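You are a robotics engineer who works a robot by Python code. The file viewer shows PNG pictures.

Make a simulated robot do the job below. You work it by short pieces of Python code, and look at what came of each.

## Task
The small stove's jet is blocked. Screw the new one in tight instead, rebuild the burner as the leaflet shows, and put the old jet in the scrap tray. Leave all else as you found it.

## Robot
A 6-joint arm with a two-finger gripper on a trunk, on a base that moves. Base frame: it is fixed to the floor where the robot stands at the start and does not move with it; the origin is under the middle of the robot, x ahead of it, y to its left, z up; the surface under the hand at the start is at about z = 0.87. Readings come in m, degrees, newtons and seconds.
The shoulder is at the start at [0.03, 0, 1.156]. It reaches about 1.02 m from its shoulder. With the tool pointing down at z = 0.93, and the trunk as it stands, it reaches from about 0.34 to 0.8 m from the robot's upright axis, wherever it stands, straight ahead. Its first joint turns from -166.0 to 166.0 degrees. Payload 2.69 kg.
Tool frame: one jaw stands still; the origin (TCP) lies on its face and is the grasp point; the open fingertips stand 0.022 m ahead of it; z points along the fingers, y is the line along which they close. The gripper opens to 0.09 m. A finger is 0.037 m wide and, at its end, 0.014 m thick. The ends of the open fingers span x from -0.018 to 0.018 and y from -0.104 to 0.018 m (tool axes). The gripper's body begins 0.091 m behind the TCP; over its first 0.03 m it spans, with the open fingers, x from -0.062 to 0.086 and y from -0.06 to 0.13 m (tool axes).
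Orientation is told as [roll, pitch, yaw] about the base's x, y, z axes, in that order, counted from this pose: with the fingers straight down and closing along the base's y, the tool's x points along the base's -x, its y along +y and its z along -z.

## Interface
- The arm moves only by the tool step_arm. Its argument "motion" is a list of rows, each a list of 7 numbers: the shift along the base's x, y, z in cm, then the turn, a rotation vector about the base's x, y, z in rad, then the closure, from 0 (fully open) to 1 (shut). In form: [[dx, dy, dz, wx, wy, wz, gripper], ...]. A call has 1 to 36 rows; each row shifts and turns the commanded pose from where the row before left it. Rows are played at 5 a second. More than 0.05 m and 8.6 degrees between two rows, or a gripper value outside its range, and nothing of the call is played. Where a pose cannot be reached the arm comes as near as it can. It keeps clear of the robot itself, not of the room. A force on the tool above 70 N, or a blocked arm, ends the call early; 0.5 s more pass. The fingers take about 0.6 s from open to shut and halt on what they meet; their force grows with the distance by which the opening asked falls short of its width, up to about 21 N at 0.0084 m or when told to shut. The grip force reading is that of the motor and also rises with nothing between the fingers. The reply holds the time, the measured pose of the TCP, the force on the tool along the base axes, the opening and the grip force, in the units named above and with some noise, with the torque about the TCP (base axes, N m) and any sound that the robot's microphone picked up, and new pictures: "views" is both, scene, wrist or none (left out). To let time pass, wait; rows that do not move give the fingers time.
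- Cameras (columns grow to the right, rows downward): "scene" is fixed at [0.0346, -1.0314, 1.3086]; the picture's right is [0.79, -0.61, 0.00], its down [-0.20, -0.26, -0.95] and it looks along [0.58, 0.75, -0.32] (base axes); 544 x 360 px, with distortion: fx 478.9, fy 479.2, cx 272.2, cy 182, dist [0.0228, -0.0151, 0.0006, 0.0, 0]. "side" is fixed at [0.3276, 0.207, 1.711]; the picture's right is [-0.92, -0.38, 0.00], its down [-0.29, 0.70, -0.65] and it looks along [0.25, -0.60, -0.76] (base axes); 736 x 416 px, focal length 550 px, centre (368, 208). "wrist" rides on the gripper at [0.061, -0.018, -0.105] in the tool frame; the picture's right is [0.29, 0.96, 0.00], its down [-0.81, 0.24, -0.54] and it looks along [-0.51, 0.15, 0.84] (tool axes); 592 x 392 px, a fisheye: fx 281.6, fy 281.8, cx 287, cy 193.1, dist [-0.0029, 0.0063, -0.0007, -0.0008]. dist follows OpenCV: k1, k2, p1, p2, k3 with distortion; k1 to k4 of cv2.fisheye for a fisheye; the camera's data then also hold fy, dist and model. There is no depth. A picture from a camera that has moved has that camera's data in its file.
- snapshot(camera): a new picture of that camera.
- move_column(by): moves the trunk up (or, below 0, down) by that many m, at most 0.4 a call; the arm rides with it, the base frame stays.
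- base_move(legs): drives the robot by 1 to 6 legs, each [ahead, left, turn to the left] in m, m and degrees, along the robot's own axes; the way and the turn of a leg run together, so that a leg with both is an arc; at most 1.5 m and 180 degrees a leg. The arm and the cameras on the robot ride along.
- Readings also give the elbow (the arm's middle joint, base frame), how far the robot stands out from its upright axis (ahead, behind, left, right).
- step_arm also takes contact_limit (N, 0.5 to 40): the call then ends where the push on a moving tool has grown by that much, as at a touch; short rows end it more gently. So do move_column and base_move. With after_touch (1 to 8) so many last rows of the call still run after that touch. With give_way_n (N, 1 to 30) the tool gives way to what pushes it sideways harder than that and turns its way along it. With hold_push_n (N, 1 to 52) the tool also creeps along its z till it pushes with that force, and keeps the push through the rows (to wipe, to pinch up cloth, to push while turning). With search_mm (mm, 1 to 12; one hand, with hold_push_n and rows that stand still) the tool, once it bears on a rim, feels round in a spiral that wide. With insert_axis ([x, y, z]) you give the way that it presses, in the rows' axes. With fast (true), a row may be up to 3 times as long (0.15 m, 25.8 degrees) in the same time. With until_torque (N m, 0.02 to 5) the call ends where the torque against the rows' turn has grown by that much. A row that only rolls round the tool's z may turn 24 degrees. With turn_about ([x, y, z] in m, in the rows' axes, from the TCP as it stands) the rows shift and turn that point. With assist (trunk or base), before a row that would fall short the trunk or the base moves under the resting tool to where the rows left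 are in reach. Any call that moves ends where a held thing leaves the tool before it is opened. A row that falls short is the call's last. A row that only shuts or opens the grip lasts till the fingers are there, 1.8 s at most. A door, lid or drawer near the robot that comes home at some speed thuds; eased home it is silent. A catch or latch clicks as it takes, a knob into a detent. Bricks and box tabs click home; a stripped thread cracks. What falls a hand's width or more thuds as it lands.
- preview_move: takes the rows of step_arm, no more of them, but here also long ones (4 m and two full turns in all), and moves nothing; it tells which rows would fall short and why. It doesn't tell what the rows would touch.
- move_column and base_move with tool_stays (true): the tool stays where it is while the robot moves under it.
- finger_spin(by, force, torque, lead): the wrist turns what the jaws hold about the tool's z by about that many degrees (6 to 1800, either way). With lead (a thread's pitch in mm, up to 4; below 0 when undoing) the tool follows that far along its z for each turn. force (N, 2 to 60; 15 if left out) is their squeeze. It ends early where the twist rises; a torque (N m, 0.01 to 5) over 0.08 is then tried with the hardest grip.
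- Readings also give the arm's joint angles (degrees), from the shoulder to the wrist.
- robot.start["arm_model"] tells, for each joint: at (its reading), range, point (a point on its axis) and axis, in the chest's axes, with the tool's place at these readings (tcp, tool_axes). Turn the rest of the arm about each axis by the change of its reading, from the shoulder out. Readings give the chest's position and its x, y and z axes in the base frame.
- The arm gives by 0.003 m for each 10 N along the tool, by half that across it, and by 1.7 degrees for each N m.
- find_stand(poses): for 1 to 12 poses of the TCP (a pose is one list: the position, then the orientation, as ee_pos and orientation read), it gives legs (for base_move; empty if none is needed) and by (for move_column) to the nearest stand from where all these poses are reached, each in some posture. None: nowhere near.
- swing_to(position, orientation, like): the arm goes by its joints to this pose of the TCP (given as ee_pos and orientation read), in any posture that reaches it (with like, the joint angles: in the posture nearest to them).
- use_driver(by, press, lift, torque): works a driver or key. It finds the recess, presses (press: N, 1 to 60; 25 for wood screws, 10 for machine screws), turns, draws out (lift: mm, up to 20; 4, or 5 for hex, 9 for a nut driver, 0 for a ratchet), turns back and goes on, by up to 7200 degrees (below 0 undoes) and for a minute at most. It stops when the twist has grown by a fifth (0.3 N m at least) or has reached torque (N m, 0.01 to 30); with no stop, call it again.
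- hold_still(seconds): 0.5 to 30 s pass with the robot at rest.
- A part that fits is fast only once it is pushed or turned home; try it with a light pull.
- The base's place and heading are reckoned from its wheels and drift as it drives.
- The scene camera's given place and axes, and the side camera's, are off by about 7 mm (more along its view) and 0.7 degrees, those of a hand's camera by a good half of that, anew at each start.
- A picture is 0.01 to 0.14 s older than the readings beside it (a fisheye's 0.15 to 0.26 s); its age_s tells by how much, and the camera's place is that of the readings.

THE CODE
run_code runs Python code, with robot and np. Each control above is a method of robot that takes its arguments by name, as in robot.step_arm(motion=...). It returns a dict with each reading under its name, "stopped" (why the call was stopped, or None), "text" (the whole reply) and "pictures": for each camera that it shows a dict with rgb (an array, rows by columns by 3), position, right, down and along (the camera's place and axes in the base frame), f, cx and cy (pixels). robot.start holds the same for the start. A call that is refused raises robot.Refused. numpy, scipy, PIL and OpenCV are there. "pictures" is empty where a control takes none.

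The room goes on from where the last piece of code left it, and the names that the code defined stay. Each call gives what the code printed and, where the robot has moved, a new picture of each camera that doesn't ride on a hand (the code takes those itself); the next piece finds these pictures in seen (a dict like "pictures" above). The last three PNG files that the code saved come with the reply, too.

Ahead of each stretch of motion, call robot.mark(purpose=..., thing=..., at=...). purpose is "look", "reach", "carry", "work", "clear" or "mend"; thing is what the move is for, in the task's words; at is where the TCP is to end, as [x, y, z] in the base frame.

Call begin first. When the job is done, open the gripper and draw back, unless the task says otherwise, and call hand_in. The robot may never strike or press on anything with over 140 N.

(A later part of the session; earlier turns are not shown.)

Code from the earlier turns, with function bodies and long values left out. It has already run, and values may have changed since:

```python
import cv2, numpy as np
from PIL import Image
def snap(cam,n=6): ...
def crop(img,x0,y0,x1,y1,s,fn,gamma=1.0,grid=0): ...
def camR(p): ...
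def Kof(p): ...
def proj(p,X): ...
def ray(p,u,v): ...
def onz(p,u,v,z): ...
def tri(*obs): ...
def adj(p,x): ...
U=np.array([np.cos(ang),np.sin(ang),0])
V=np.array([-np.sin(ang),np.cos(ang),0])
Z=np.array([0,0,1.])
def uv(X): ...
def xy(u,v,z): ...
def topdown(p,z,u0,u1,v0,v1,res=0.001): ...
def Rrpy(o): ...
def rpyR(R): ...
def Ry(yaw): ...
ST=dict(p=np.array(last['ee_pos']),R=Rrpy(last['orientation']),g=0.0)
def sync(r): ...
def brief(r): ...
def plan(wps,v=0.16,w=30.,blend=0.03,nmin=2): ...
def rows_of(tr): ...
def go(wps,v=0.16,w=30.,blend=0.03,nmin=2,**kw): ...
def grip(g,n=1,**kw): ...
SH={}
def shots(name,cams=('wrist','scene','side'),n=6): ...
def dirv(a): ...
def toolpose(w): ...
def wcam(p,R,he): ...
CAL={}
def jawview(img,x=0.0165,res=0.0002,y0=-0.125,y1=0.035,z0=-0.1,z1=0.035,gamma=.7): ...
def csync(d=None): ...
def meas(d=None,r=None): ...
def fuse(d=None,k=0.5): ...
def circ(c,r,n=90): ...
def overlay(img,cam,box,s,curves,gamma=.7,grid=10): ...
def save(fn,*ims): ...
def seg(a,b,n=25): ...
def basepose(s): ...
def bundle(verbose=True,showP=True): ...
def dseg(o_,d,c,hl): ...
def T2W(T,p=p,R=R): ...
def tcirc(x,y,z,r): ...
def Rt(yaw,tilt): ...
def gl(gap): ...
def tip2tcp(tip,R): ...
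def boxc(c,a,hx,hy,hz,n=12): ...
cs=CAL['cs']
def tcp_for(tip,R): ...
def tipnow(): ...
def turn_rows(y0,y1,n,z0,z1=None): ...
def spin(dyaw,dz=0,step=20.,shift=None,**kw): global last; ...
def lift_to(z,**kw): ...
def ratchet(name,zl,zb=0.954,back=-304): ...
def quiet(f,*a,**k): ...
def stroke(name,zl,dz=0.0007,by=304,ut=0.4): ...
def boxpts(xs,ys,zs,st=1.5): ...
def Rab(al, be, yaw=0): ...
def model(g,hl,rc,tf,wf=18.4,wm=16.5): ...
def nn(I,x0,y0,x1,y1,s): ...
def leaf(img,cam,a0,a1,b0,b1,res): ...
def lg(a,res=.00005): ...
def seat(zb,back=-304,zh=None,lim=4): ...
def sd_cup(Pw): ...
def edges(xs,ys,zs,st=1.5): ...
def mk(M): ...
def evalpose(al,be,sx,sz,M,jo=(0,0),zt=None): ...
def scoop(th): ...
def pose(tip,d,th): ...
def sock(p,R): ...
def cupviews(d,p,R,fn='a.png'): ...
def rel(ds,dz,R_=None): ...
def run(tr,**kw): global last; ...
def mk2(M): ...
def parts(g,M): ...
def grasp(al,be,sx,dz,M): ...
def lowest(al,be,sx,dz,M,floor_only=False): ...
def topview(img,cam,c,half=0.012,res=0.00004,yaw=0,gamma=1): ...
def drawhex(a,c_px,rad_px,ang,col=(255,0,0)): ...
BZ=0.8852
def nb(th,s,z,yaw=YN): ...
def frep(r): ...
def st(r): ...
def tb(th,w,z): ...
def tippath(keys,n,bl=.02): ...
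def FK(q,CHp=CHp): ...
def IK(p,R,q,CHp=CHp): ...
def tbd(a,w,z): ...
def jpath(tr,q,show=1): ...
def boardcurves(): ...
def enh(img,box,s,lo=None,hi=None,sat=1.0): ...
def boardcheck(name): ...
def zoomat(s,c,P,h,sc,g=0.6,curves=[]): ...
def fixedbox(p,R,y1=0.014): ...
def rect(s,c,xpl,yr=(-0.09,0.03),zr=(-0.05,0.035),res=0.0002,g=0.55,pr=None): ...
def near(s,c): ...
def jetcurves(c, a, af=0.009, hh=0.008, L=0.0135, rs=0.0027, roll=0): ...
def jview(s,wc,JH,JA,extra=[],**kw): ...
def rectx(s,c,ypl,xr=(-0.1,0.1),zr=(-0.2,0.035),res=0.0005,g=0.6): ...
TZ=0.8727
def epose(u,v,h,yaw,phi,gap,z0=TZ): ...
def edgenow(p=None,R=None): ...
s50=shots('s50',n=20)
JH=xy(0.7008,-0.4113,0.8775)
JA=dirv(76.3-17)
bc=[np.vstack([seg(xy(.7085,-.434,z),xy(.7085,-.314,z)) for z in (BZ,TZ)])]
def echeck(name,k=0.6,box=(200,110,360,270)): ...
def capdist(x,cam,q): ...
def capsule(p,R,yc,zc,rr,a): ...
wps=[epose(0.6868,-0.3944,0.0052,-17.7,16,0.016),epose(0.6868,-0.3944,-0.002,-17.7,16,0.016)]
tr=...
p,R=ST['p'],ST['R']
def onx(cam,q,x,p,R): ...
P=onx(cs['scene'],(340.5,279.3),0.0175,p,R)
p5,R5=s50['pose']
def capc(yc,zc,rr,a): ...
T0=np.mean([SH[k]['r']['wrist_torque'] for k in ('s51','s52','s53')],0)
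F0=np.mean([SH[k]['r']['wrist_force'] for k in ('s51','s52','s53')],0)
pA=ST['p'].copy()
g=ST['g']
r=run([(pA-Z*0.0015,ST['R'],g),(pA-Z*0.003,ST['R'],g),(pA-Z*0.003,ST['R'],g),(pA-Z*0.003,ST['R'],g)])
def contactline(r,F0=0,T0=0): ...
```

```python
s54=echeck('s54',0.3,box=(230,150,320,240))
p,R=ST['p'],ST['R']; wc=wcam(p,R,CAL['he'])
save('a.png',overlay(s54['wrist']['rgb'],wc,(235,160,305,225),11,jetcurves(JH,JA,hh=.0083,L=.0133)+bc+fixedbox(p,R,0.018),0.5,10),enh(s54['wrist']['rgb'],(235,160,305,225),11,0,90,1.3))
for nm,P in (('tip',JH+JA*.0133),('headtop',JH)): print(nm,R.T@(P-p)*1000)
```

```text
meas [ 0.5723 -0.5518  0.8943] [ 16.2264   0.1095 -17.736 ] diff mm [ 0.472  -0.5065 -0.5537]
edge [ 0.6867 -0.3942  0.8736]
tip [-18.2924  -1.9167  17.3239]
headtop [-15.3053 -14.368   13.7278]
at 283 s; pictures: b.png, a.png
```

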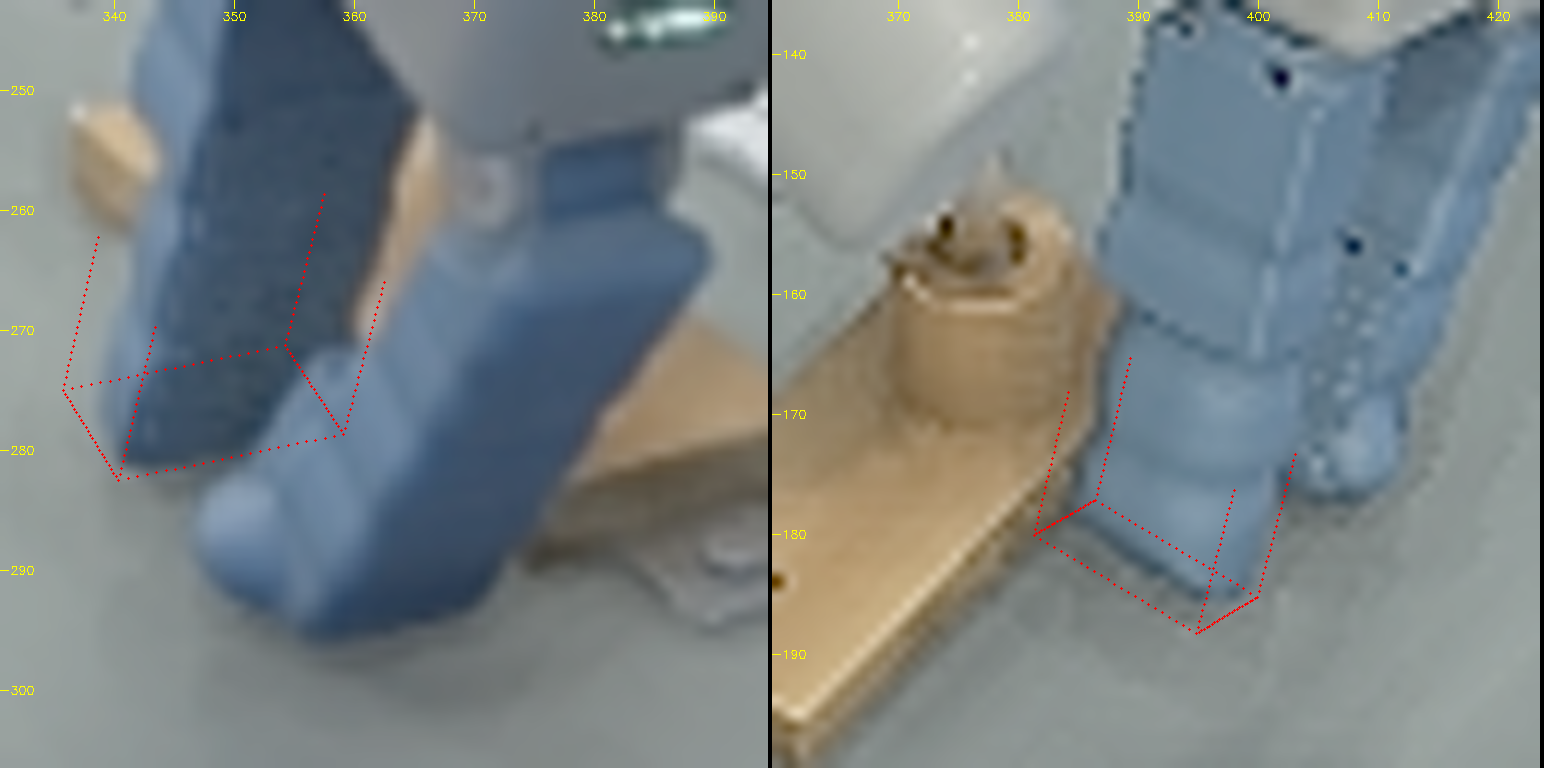

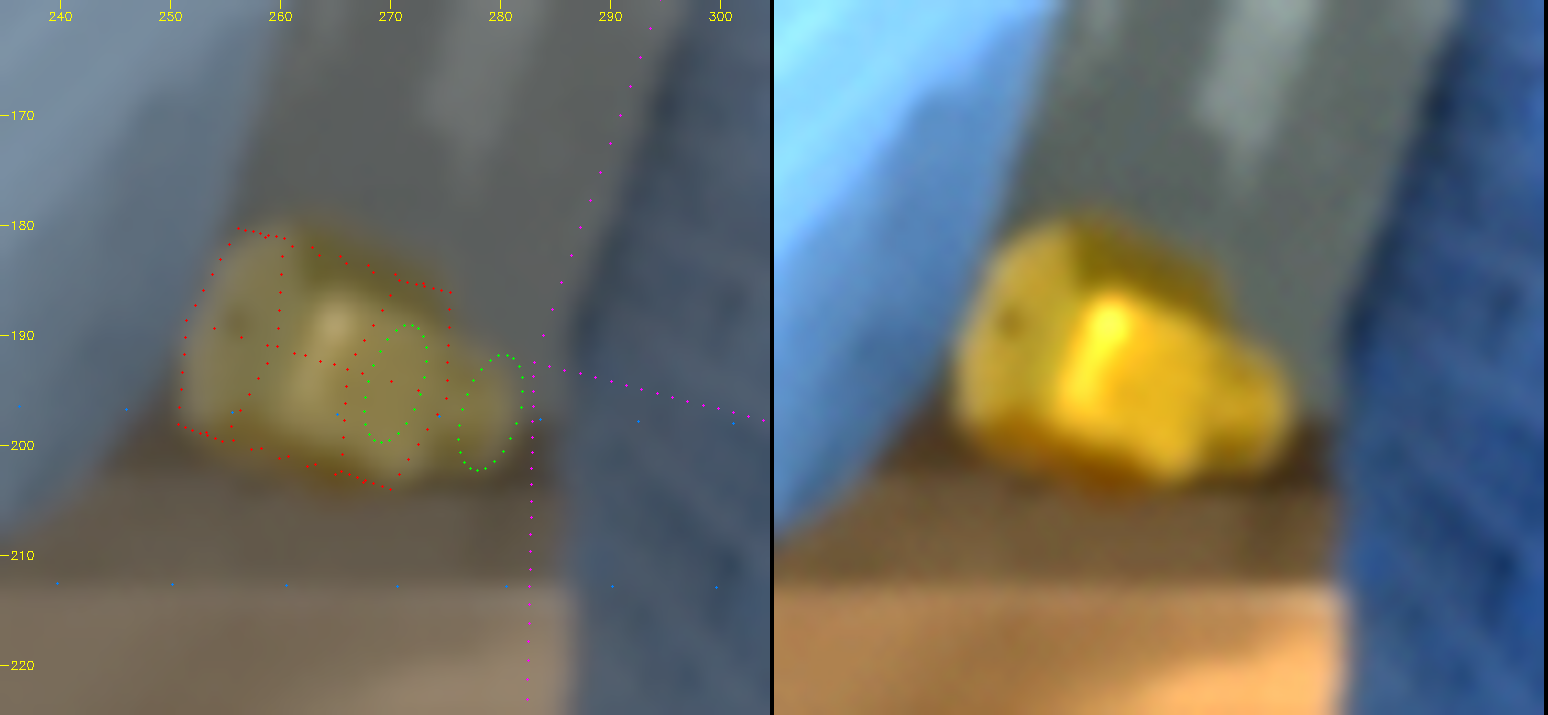

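```python
tr=[epose(0.6869,-0.3950,0.0009,-17.7,16.1,0.016),epose(0.6870,-0.3958,0.0008,-17.7,16.3,0.016),epose(0.6870,-0.3960,0.0007,-17.7,16.5,0.0125),epose(0.6870,-0.3960,0.0005,-17.7,16.8,0.009),epose(0.6870,-0.3960,0.0005,-17.7,17,0.0055),epose(0.6870,-0.3960,0.0005,-17.7,17,0.0055),epose(0.6870,-0.3960,0.0005,-17.7,17,0.0055)]
robot.mark(purpose='mend',thing='fallen new jet: pinch it',at=[float(x) for x in tr[-1][0]])
r=run(tr)
s55=shots('s55',n=20)
save('a.png',crop(s55['wrist']['rgb'],235,150,315,230,9,None,0.5,10),enh(s55['wrist']['rgb'],(235,150,315,230),9,0,90,1.3))
```

```text
t 284.6 pos [0.5718, -0.5549, 0.8929] ori [16.9, 0.2, -17.8] F [0.0, 0.3, 0.0] T [-0.03, 0.0, -0.01] gap 0.0065 gf 0.1 J [40.8, 59.9, 0.0, 68.4, 17.8, 59.7, -33.5] stop None
   > mean force: [0.27, -0.1, 0.07]
   > joints allow a turn about the tool's z of: [200.0, -130.0]
   cmd [ 0.5717 -0.5536  0.8942] [ 17.    0.  -17.7] err mm [ 0.0893 -1.3311 -1.3387]
at 285 s; pictures: scene, side, a.png
```

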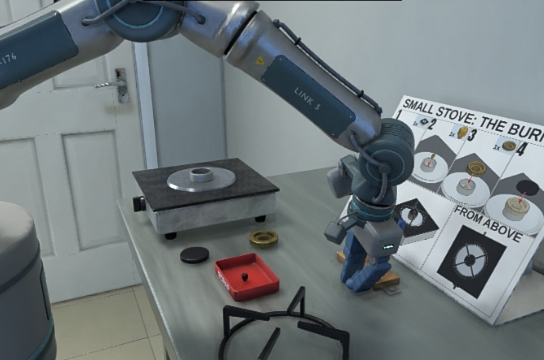

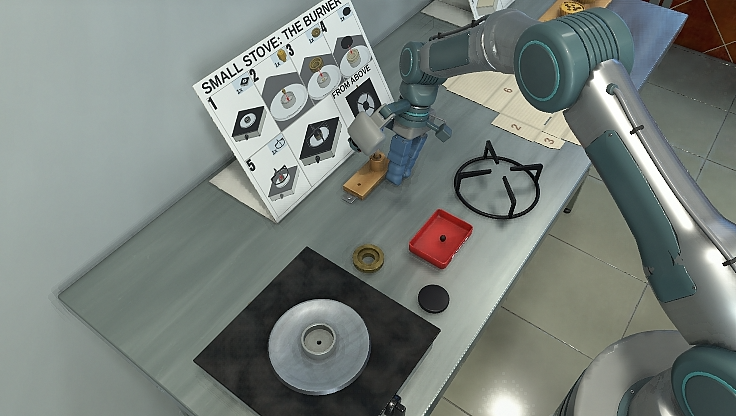

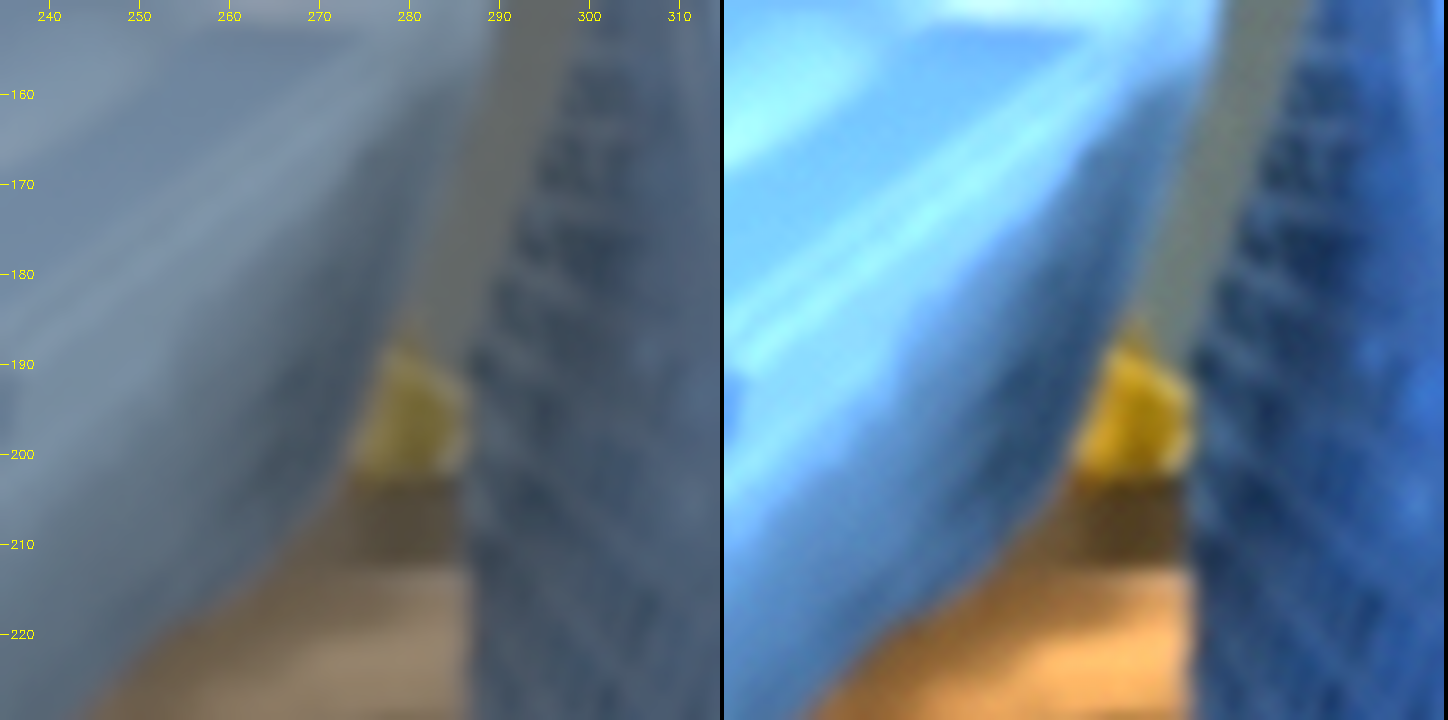

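```python
s55=shots('s55',n=50); fuse(s55,0.3)
p,R=ST['p'],ST['R']; wc=wcam(p,R,CAL['he'])
gridc=[np.array([[x,0,z] for x in np.arange(-.018,0,.002) for z in (0.022,0.017,0.012)])@R.T+p]
save('a.png',overlay(s55['wrist']['rgb'],wc,(260,175,300,215),18,gridc+bc,0.45,5),enh(s55['wrist']['rgb'],(260,175,300,215),18,0,80,1.3))
save('b.png',zoomat('s55','scene',JH+Z*.005,24,16,0.5),zoomat('s55','side',JH+Z*.012,20,19,0.5))
```

```text
meas [ 0.5716 -0.5546  0.8934] [ 16.8688   0.1439 -17.731 ] diff mm [-0.137 -1.026 -0.875]
at 285 s; pictures: a.png, b.png
```

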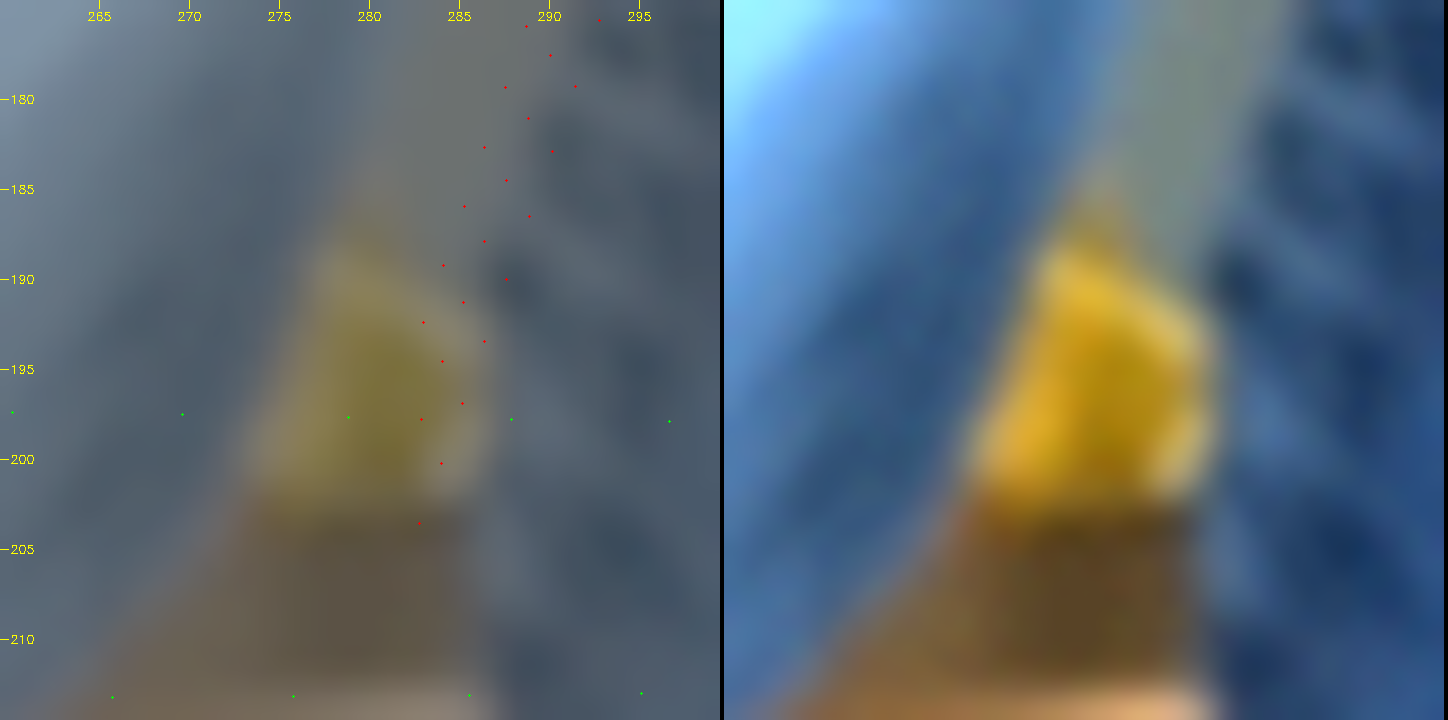

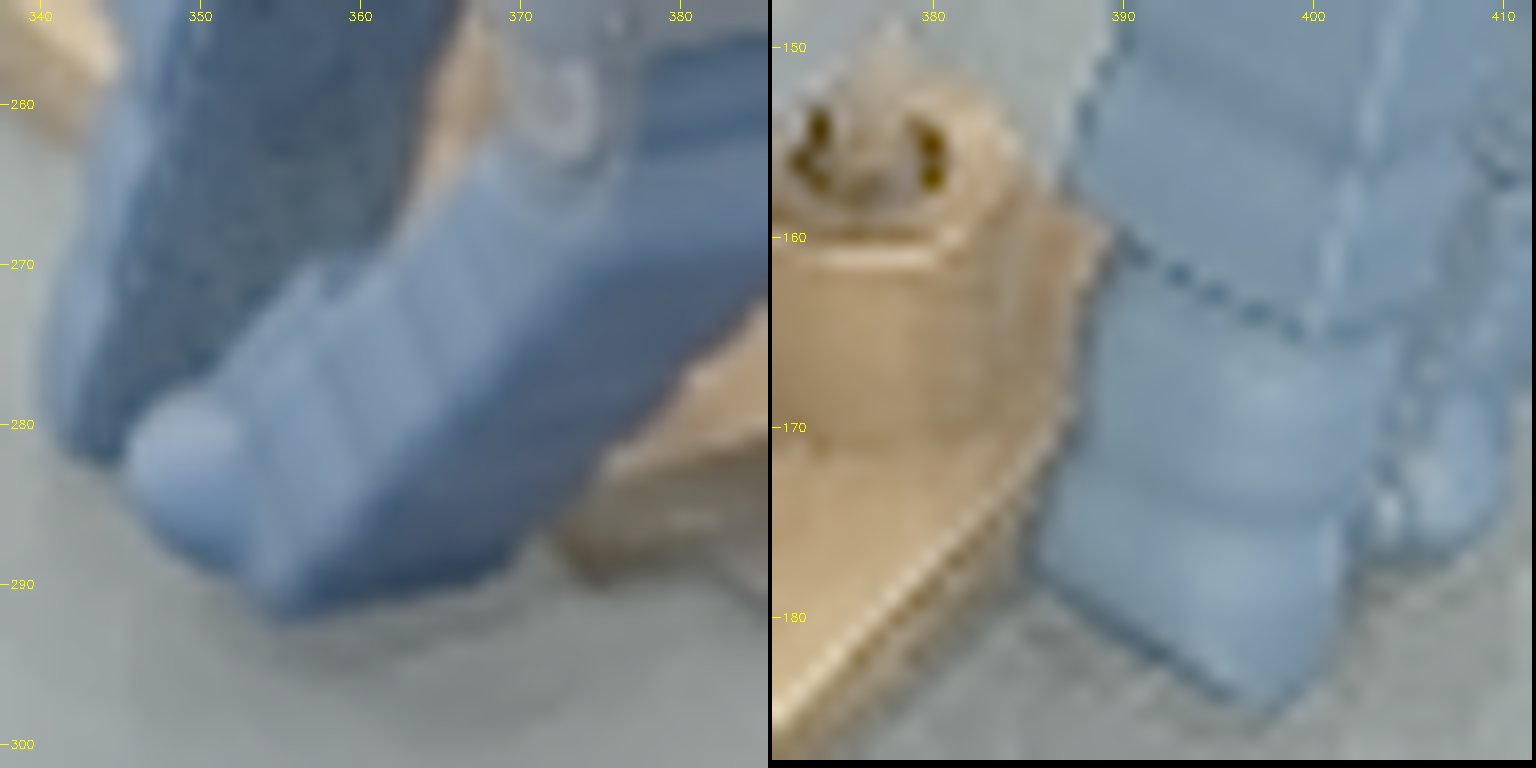

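```python
e=edgenow(); print(e)
h=e[2]-TZ
tr=[epose(e[0],e[1],h,-17.7,18.5,0.0055),epose(e[0],e[1]+.0002,h-0.0002,-17.7,20,0.0055),epose(e[0],e[1]+.0002,h-0.0003,-17.7,20.5,0.0020)]+[epose(e[0],e[1]+.0002,h-0.0003,-17.7,20.5,0.0020)]*3
r=run(tr)
s56=shots('s56',n=30)
save('a.png',enh(s55['wrist']['rgb'],(255,170,305,220),15,0,80,1.3),enh(s56['wrist']['rgb'],(255,170,305,220),15,0,80,1.3))
```

```text
[ 0.687  -0.3963  0.8729]
t 286.2 pos [0.5709, -0.5543, 0.8928] ori [20.6, -0.1, -17.8] F [0.7, 0.9, 0.3] T [0.0, 0.0, 0.05] gap 0.0012 gf 0.0 J [42.0, 61.1, 0.0, 66.7, 21.1, 62.5, -36.1] stop None
   > mean force: [0.39, 0.14, 0.3]
   > joints allow a turn about the tool's z of: [200.0, -130.0]
   cmd [ 0.5713 -0.5549  0.8932] [ 20.5   0.  -17.7] err mm [-0.4117  0.6039 -0.4399]
at 286 s; pictures: scene, side, a.png
```

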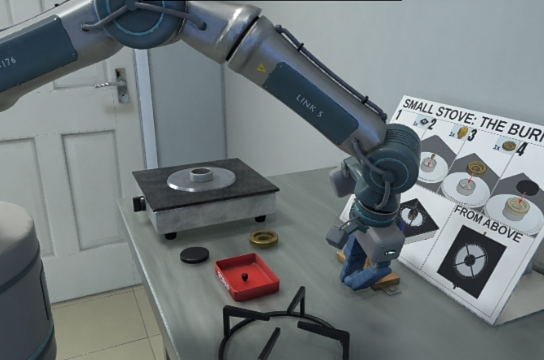

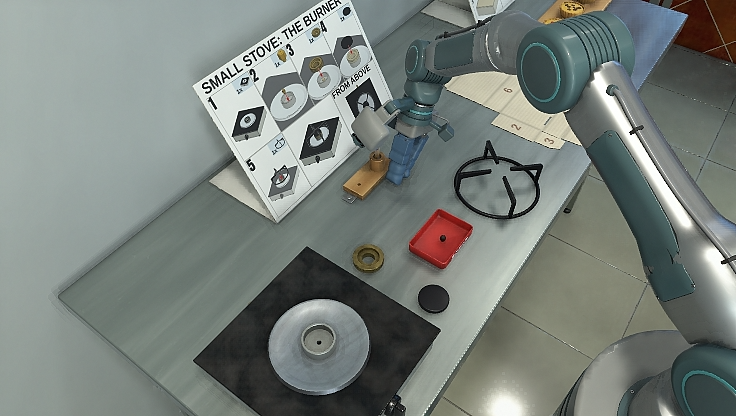

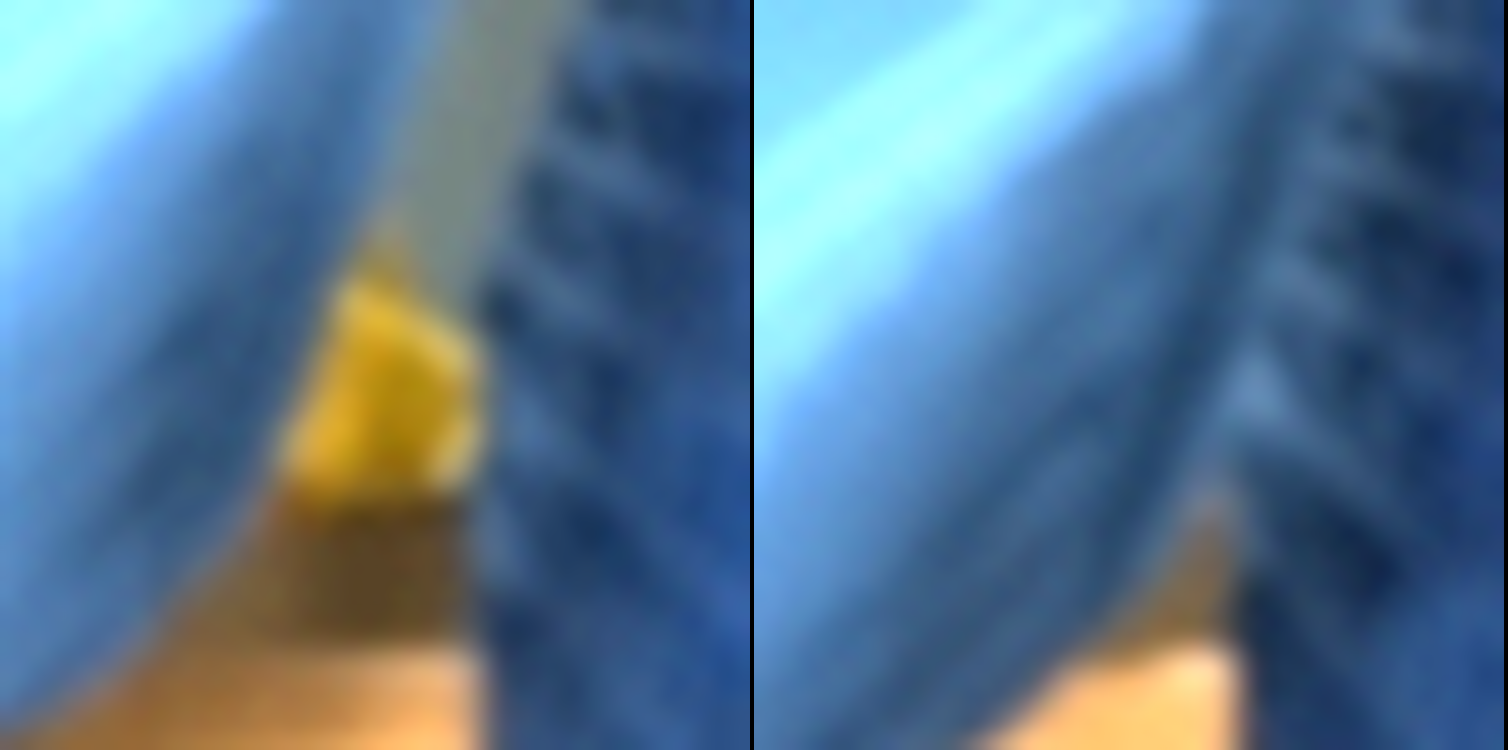

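```python
e=edgenow(); h=e[2]-TZ
tr=[epose(e[0],e[1],h+0.0008,-17.7,20,0.007),epose(e[0],e[1],h+0.002,-17.7,19.5,0.013),epose(e[0],e[1],h+0.003,-17.7,19.5,0.016),epose(e[0],e[1],h+0.003,-17.7,19.5,0.016)]
r=run(tr)
s57=shots('s57',n=30); fuse(s57,0.3); p,R=ST['p'],ST['R']; wc=wcam(p,R,CAL['he']); print(edgenow())
save('a.png',overlay(s57['wrist']['rgb'],wc,(235,160,305,225),11,jetcurves(JH,JA,hh=.0083,L=.0133)+bc+fixedbox(p,R,0.018),0.5,10),enh(s57['wrist']['rgb'],(235,160,305,225),11,0,90,1.3))
```

```text
t 287.4 pos [0.5719, -0.5543, 0.8968] ori [19.5, 0.0, -17.8] F [0.1, 0.0, 0.6] T [-0.01, 0.0, 0.04] gap 0.016 gf 0.0 J [41.7, 60.4, 0.0, 67.4, 20.2, 61.8, -35.4] stop None
   > joints allow a turn about the tool's z of: [200.0, -130.0]
   cmd [ 0.5714 -0.5546  0.8964] [ 19.5   0.  -17.7] err mm [0.4786 0.2601 0.4288]
   meas [ 0.572  -0.5542  0.8964] [ 19.5237  -0.023  -17.7375] diff mm [0.5329 0.3844 0.0246]
[ 0.6871 -0.396   0.8756]
at 287 s; pictures: scene, side, a.png
```

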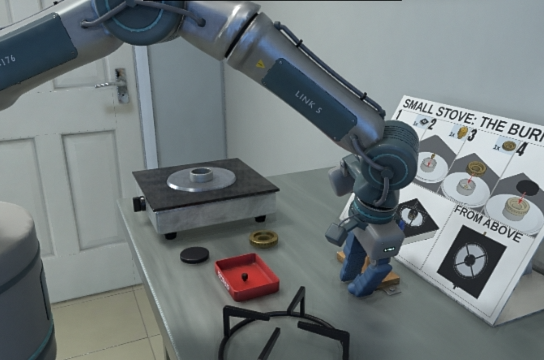

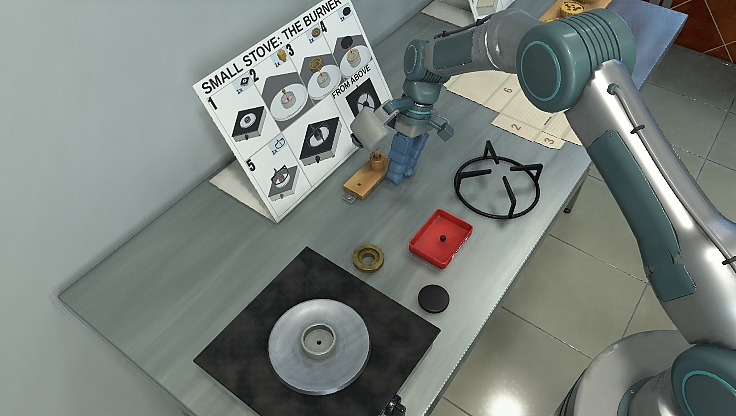

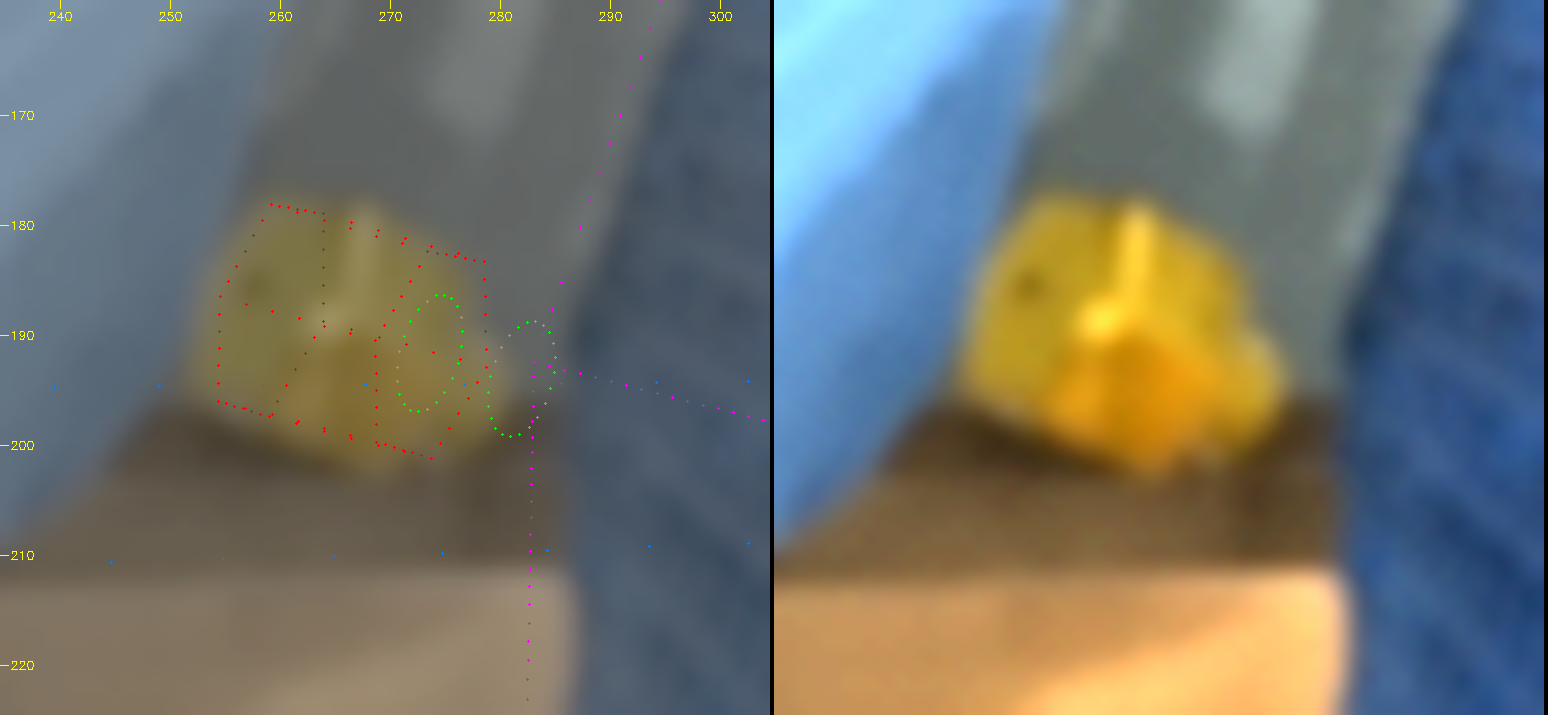

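```python
def cpose(cu,cv,h,yaw,phi,gap,xc):
    # the point xc of the fixed finger's end edge at (cu,cv)
    R=Rt(yaw,phi); return xy(cu,cv,TZ+h)-R@np.array([xc,0,0.022]),R,gl(gap)
c0=uv(ST['p']+ST['R']@[-0.017,0,0.022]); print(c0)
dd=np.array([-np.sin(np.radians(21)),-np.cos(np.radians(21))])
wps=[cpose(c0[0],c0[1]-0.002,0.002,-18,14,0.016,-0.017),cpose(c0[0]+dd[0]*.008,c0[1]-0.002+dd[1]*.008,0.0015,-24,11,0.016,-0.017),cpose(c0[0]+dd[0]*.016,c0[1]-0.002+dd[1]*.016,0.0015,-30,10,0.016,-0.017)]
tr=plan(wps,0.012,12,0.002); print(len(tr), max(uv(p+R@[-.0185,.018,.022])[0] for p,R,g in tr))
robot.mark(purpose='mend',thing='fallen new jet: push it clear of the board',at=[float(x) for x in tr[-1][0]])
r=run(tr,contact_limit=8)
def wlook(name,box=(225,150,315,235),k=0.3,hi=110):
    s=shots(name,n=20); fuse(s,k); p,R=ST['p'],ST['R']; wc=wcam(p,R,CAL['he']); print('edge',edgenow())
    sc=770//(box[2]-box[0])
    save('a.png',overlay(s['wrist']['rgb'],wc,box,sc,bc+fixedbox(p,R,0.018),0.5,10),enh(s['wrist']['rgb'],box,sc,0,hi,1.3))
    return s,wc
s58,wc=wlook('s58')
```

```text
[ 0.7041 -0.3972  0.8756]
11 0.7068729097966392
t 290.1 pos [0.5641, -0.5635, 0.8948] ori [10.0, -0.2, -30.1] F [0.1, 0.2, 0.0] T [0.0, 0.04, 0.02] gap 0.016 gf 0.0 J [40.0, 56.3, 0.0, 74.6, 12.9, 51.2, -18.6] stop None
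   > joints allow a turn about the tool's z of: [190.0, -150.0]
   cmd [ 0.5638 -0.5625  0.8959] [ 10.   0. -30.] err mm [ 0.302  -0.975  -1.0658]
   meas [ 0.564  -0.5632  0.8954] [ 10.1097  -0.2161 -30.0064] diff mm [ 0.1697 -0.6877 -0.4878]
edge [ 0.6822 -0.4095  0.8741]
at 290 s; pictures: scene, side, a.png
```

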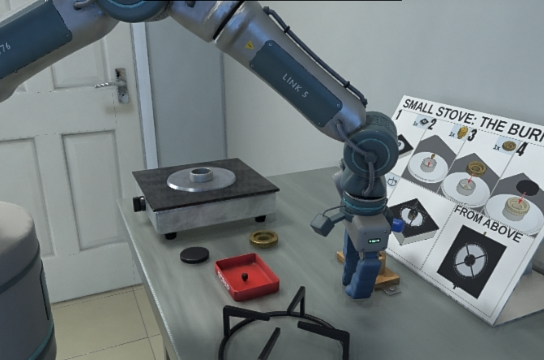

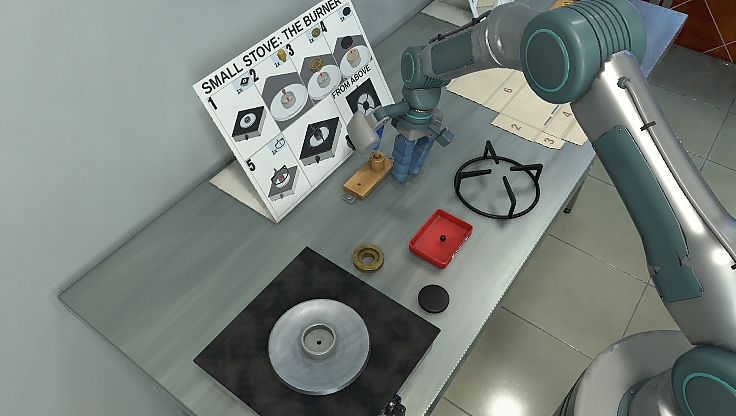

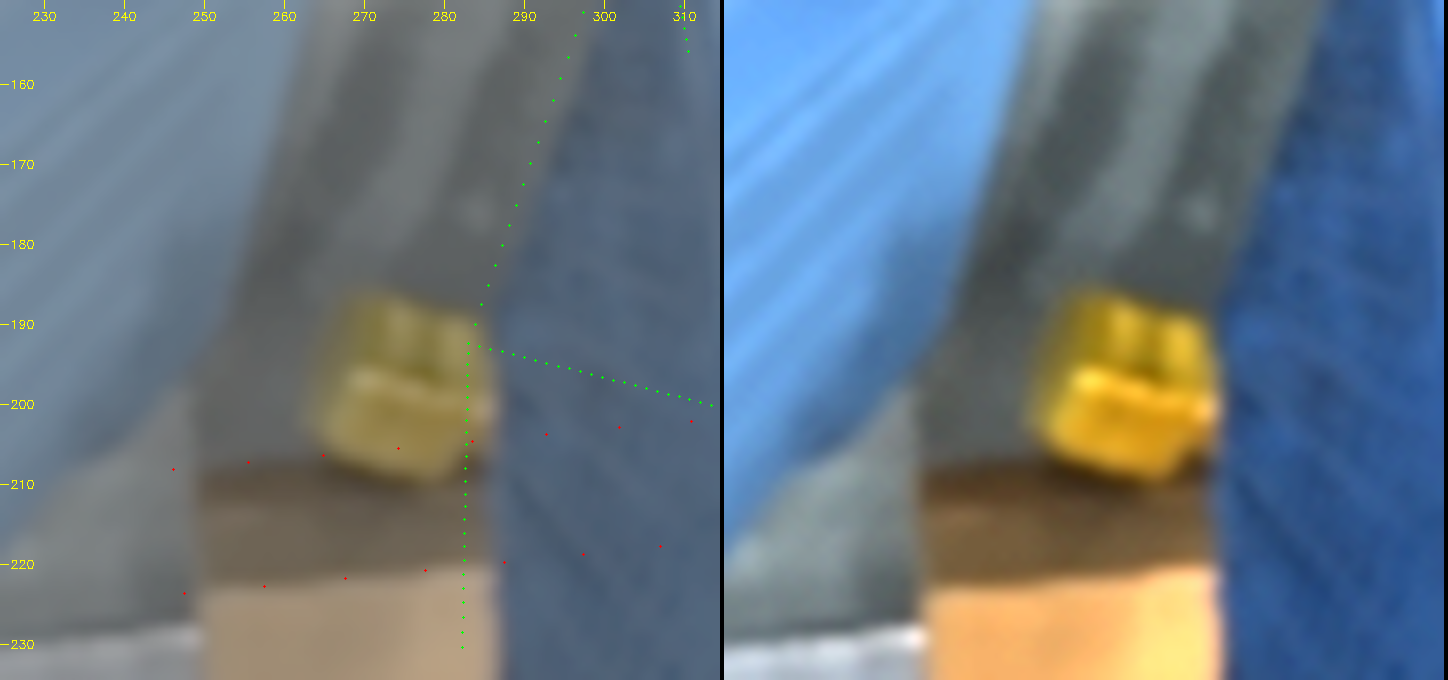

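```python
e=edgenow(); dd=np.array([-np.sin(np.radians(9)),-np.cos(np.radians(9))])
tr=plan([epose(e[0]+dd[0]*.047,e[1]+dd[1]*.047,0.0015,-28,10,0.016)],0.03,12,0.002); print(len(tr))
robot.mark(purpose='mend',thing='fallen new jet: push it clear of the board',at=[float(x) for x in tr[-1][0]])
r=run(tr,contact_limit=8)
s59,wc=wlook('s59')
save('b.png',zoomat('s59','scene',ST['p'],40,10,0.6),zoomat('s59','side',ST['p'],36,11,0.6))
```

```text
11
t 292.7 pos [0.5469, -0.6057, 0.8963] ori [9.7, 0.2, -28.0] F [-0.6, 0.6, 0.8] T [-0.03, 0.02, 0.03] gap 0.016 gf 0.1 J [43.5, 58.7, 0.0, 69.3, 11.5, 55.3, -22.6] stop None
   > joints allow a turn about the tool's z of: [190.0, -150.0]
   cmd [ 0.5459 -0.6062  0.8959] [ 10.  -0. -28.] err mm [1.0445 0.4568 0.4342]
   meas [ 0.547  -0.6056  0.8967] [  9.7653   0.1752 -27.9513] diff mm [1.1498 0.5132 0.8813]
edge [ 0.6751 -0.4557  0.8745]
at 293 s; pictures: scene, side, a.png, b.png
```

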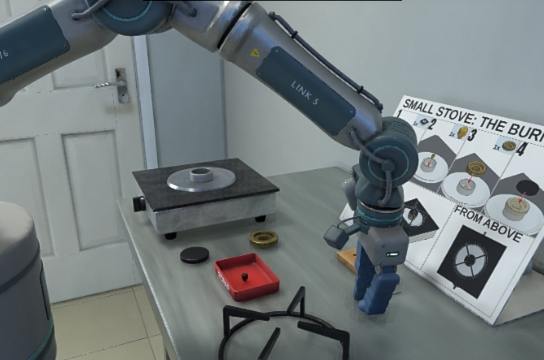

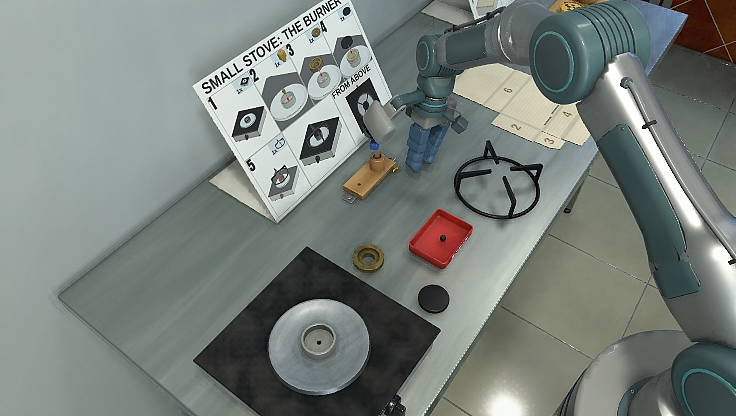

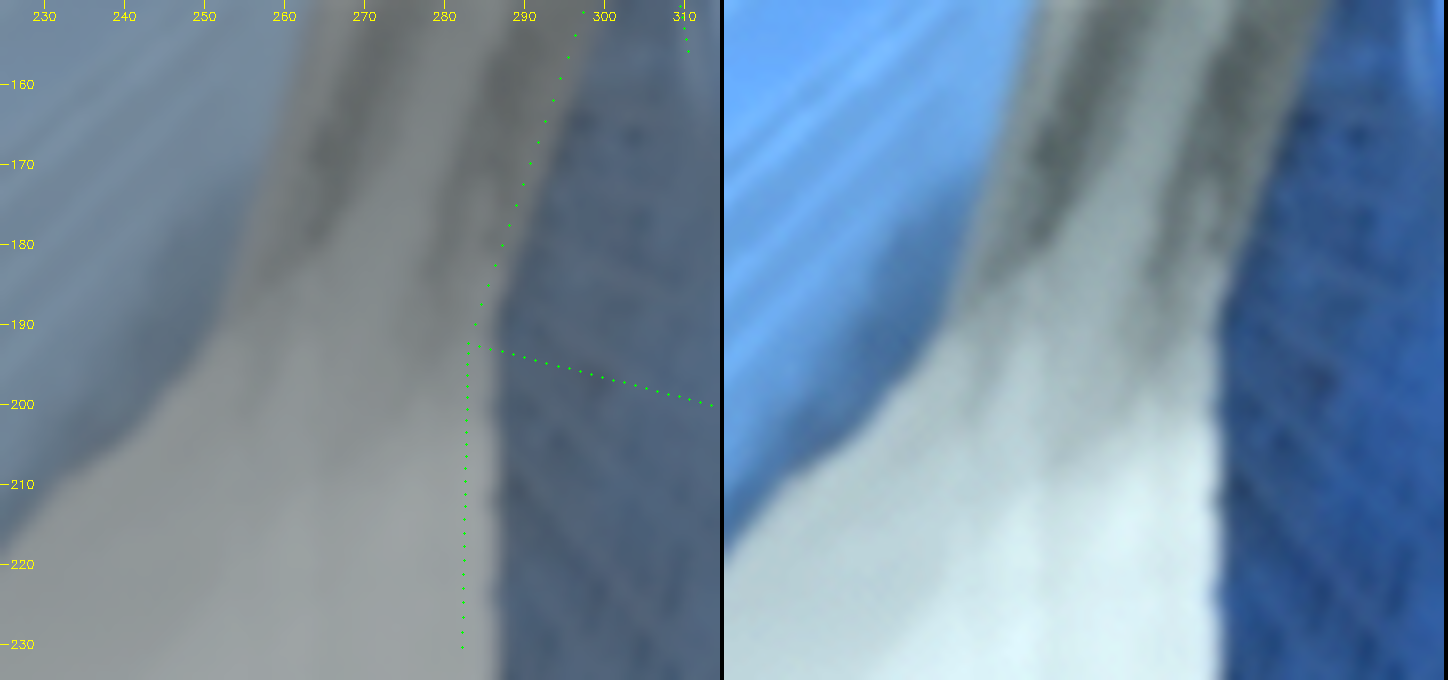

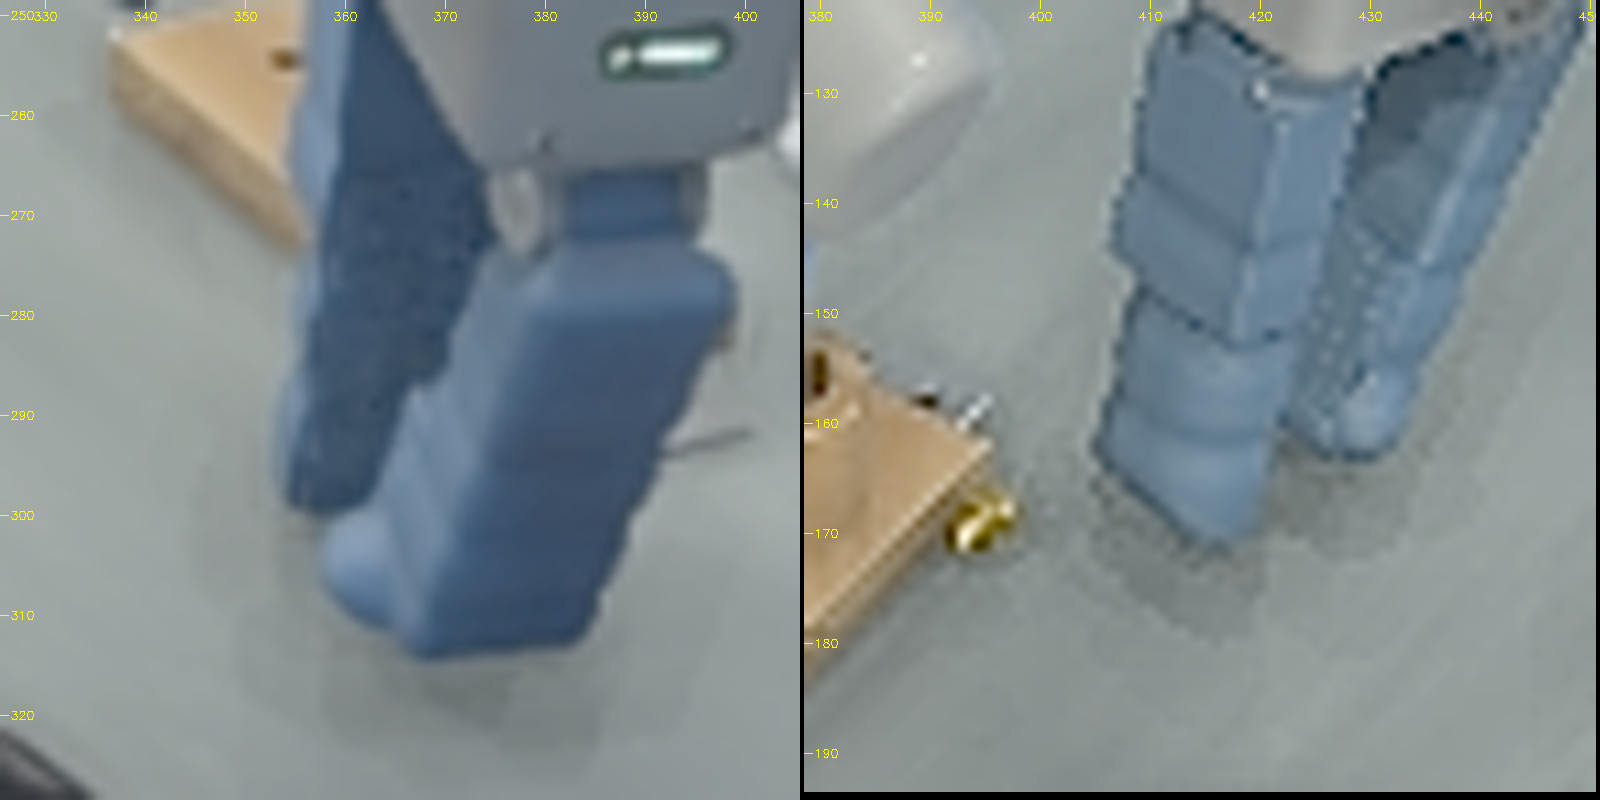

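```python
s59=shots('s59',n=40); s59['pose']=(ST['p'].copy(),ST['R'].copy())
save('a.png',crop(s59['side']['rgb'],384,158,404,178,36,None,0.8,5),enh(s59['side']['rgb'],(384,158,404,178),36,0,255,2.0))
Image.fromarray(crop(s59['wrist']['rgb'],200,80,500,330,4,None,0.6,20)).save('b.png')
for q in [(393.2,169.8),(396.8,167.5)]: print(uv(onz(cs['side'],*q,TZ+0.005)))
```

```text
[ 0.7033 -0.4183  0.8777]
[ 0.7009 -0.4285  0.8777]
at 293 s; pictures: a.png, b.png
```

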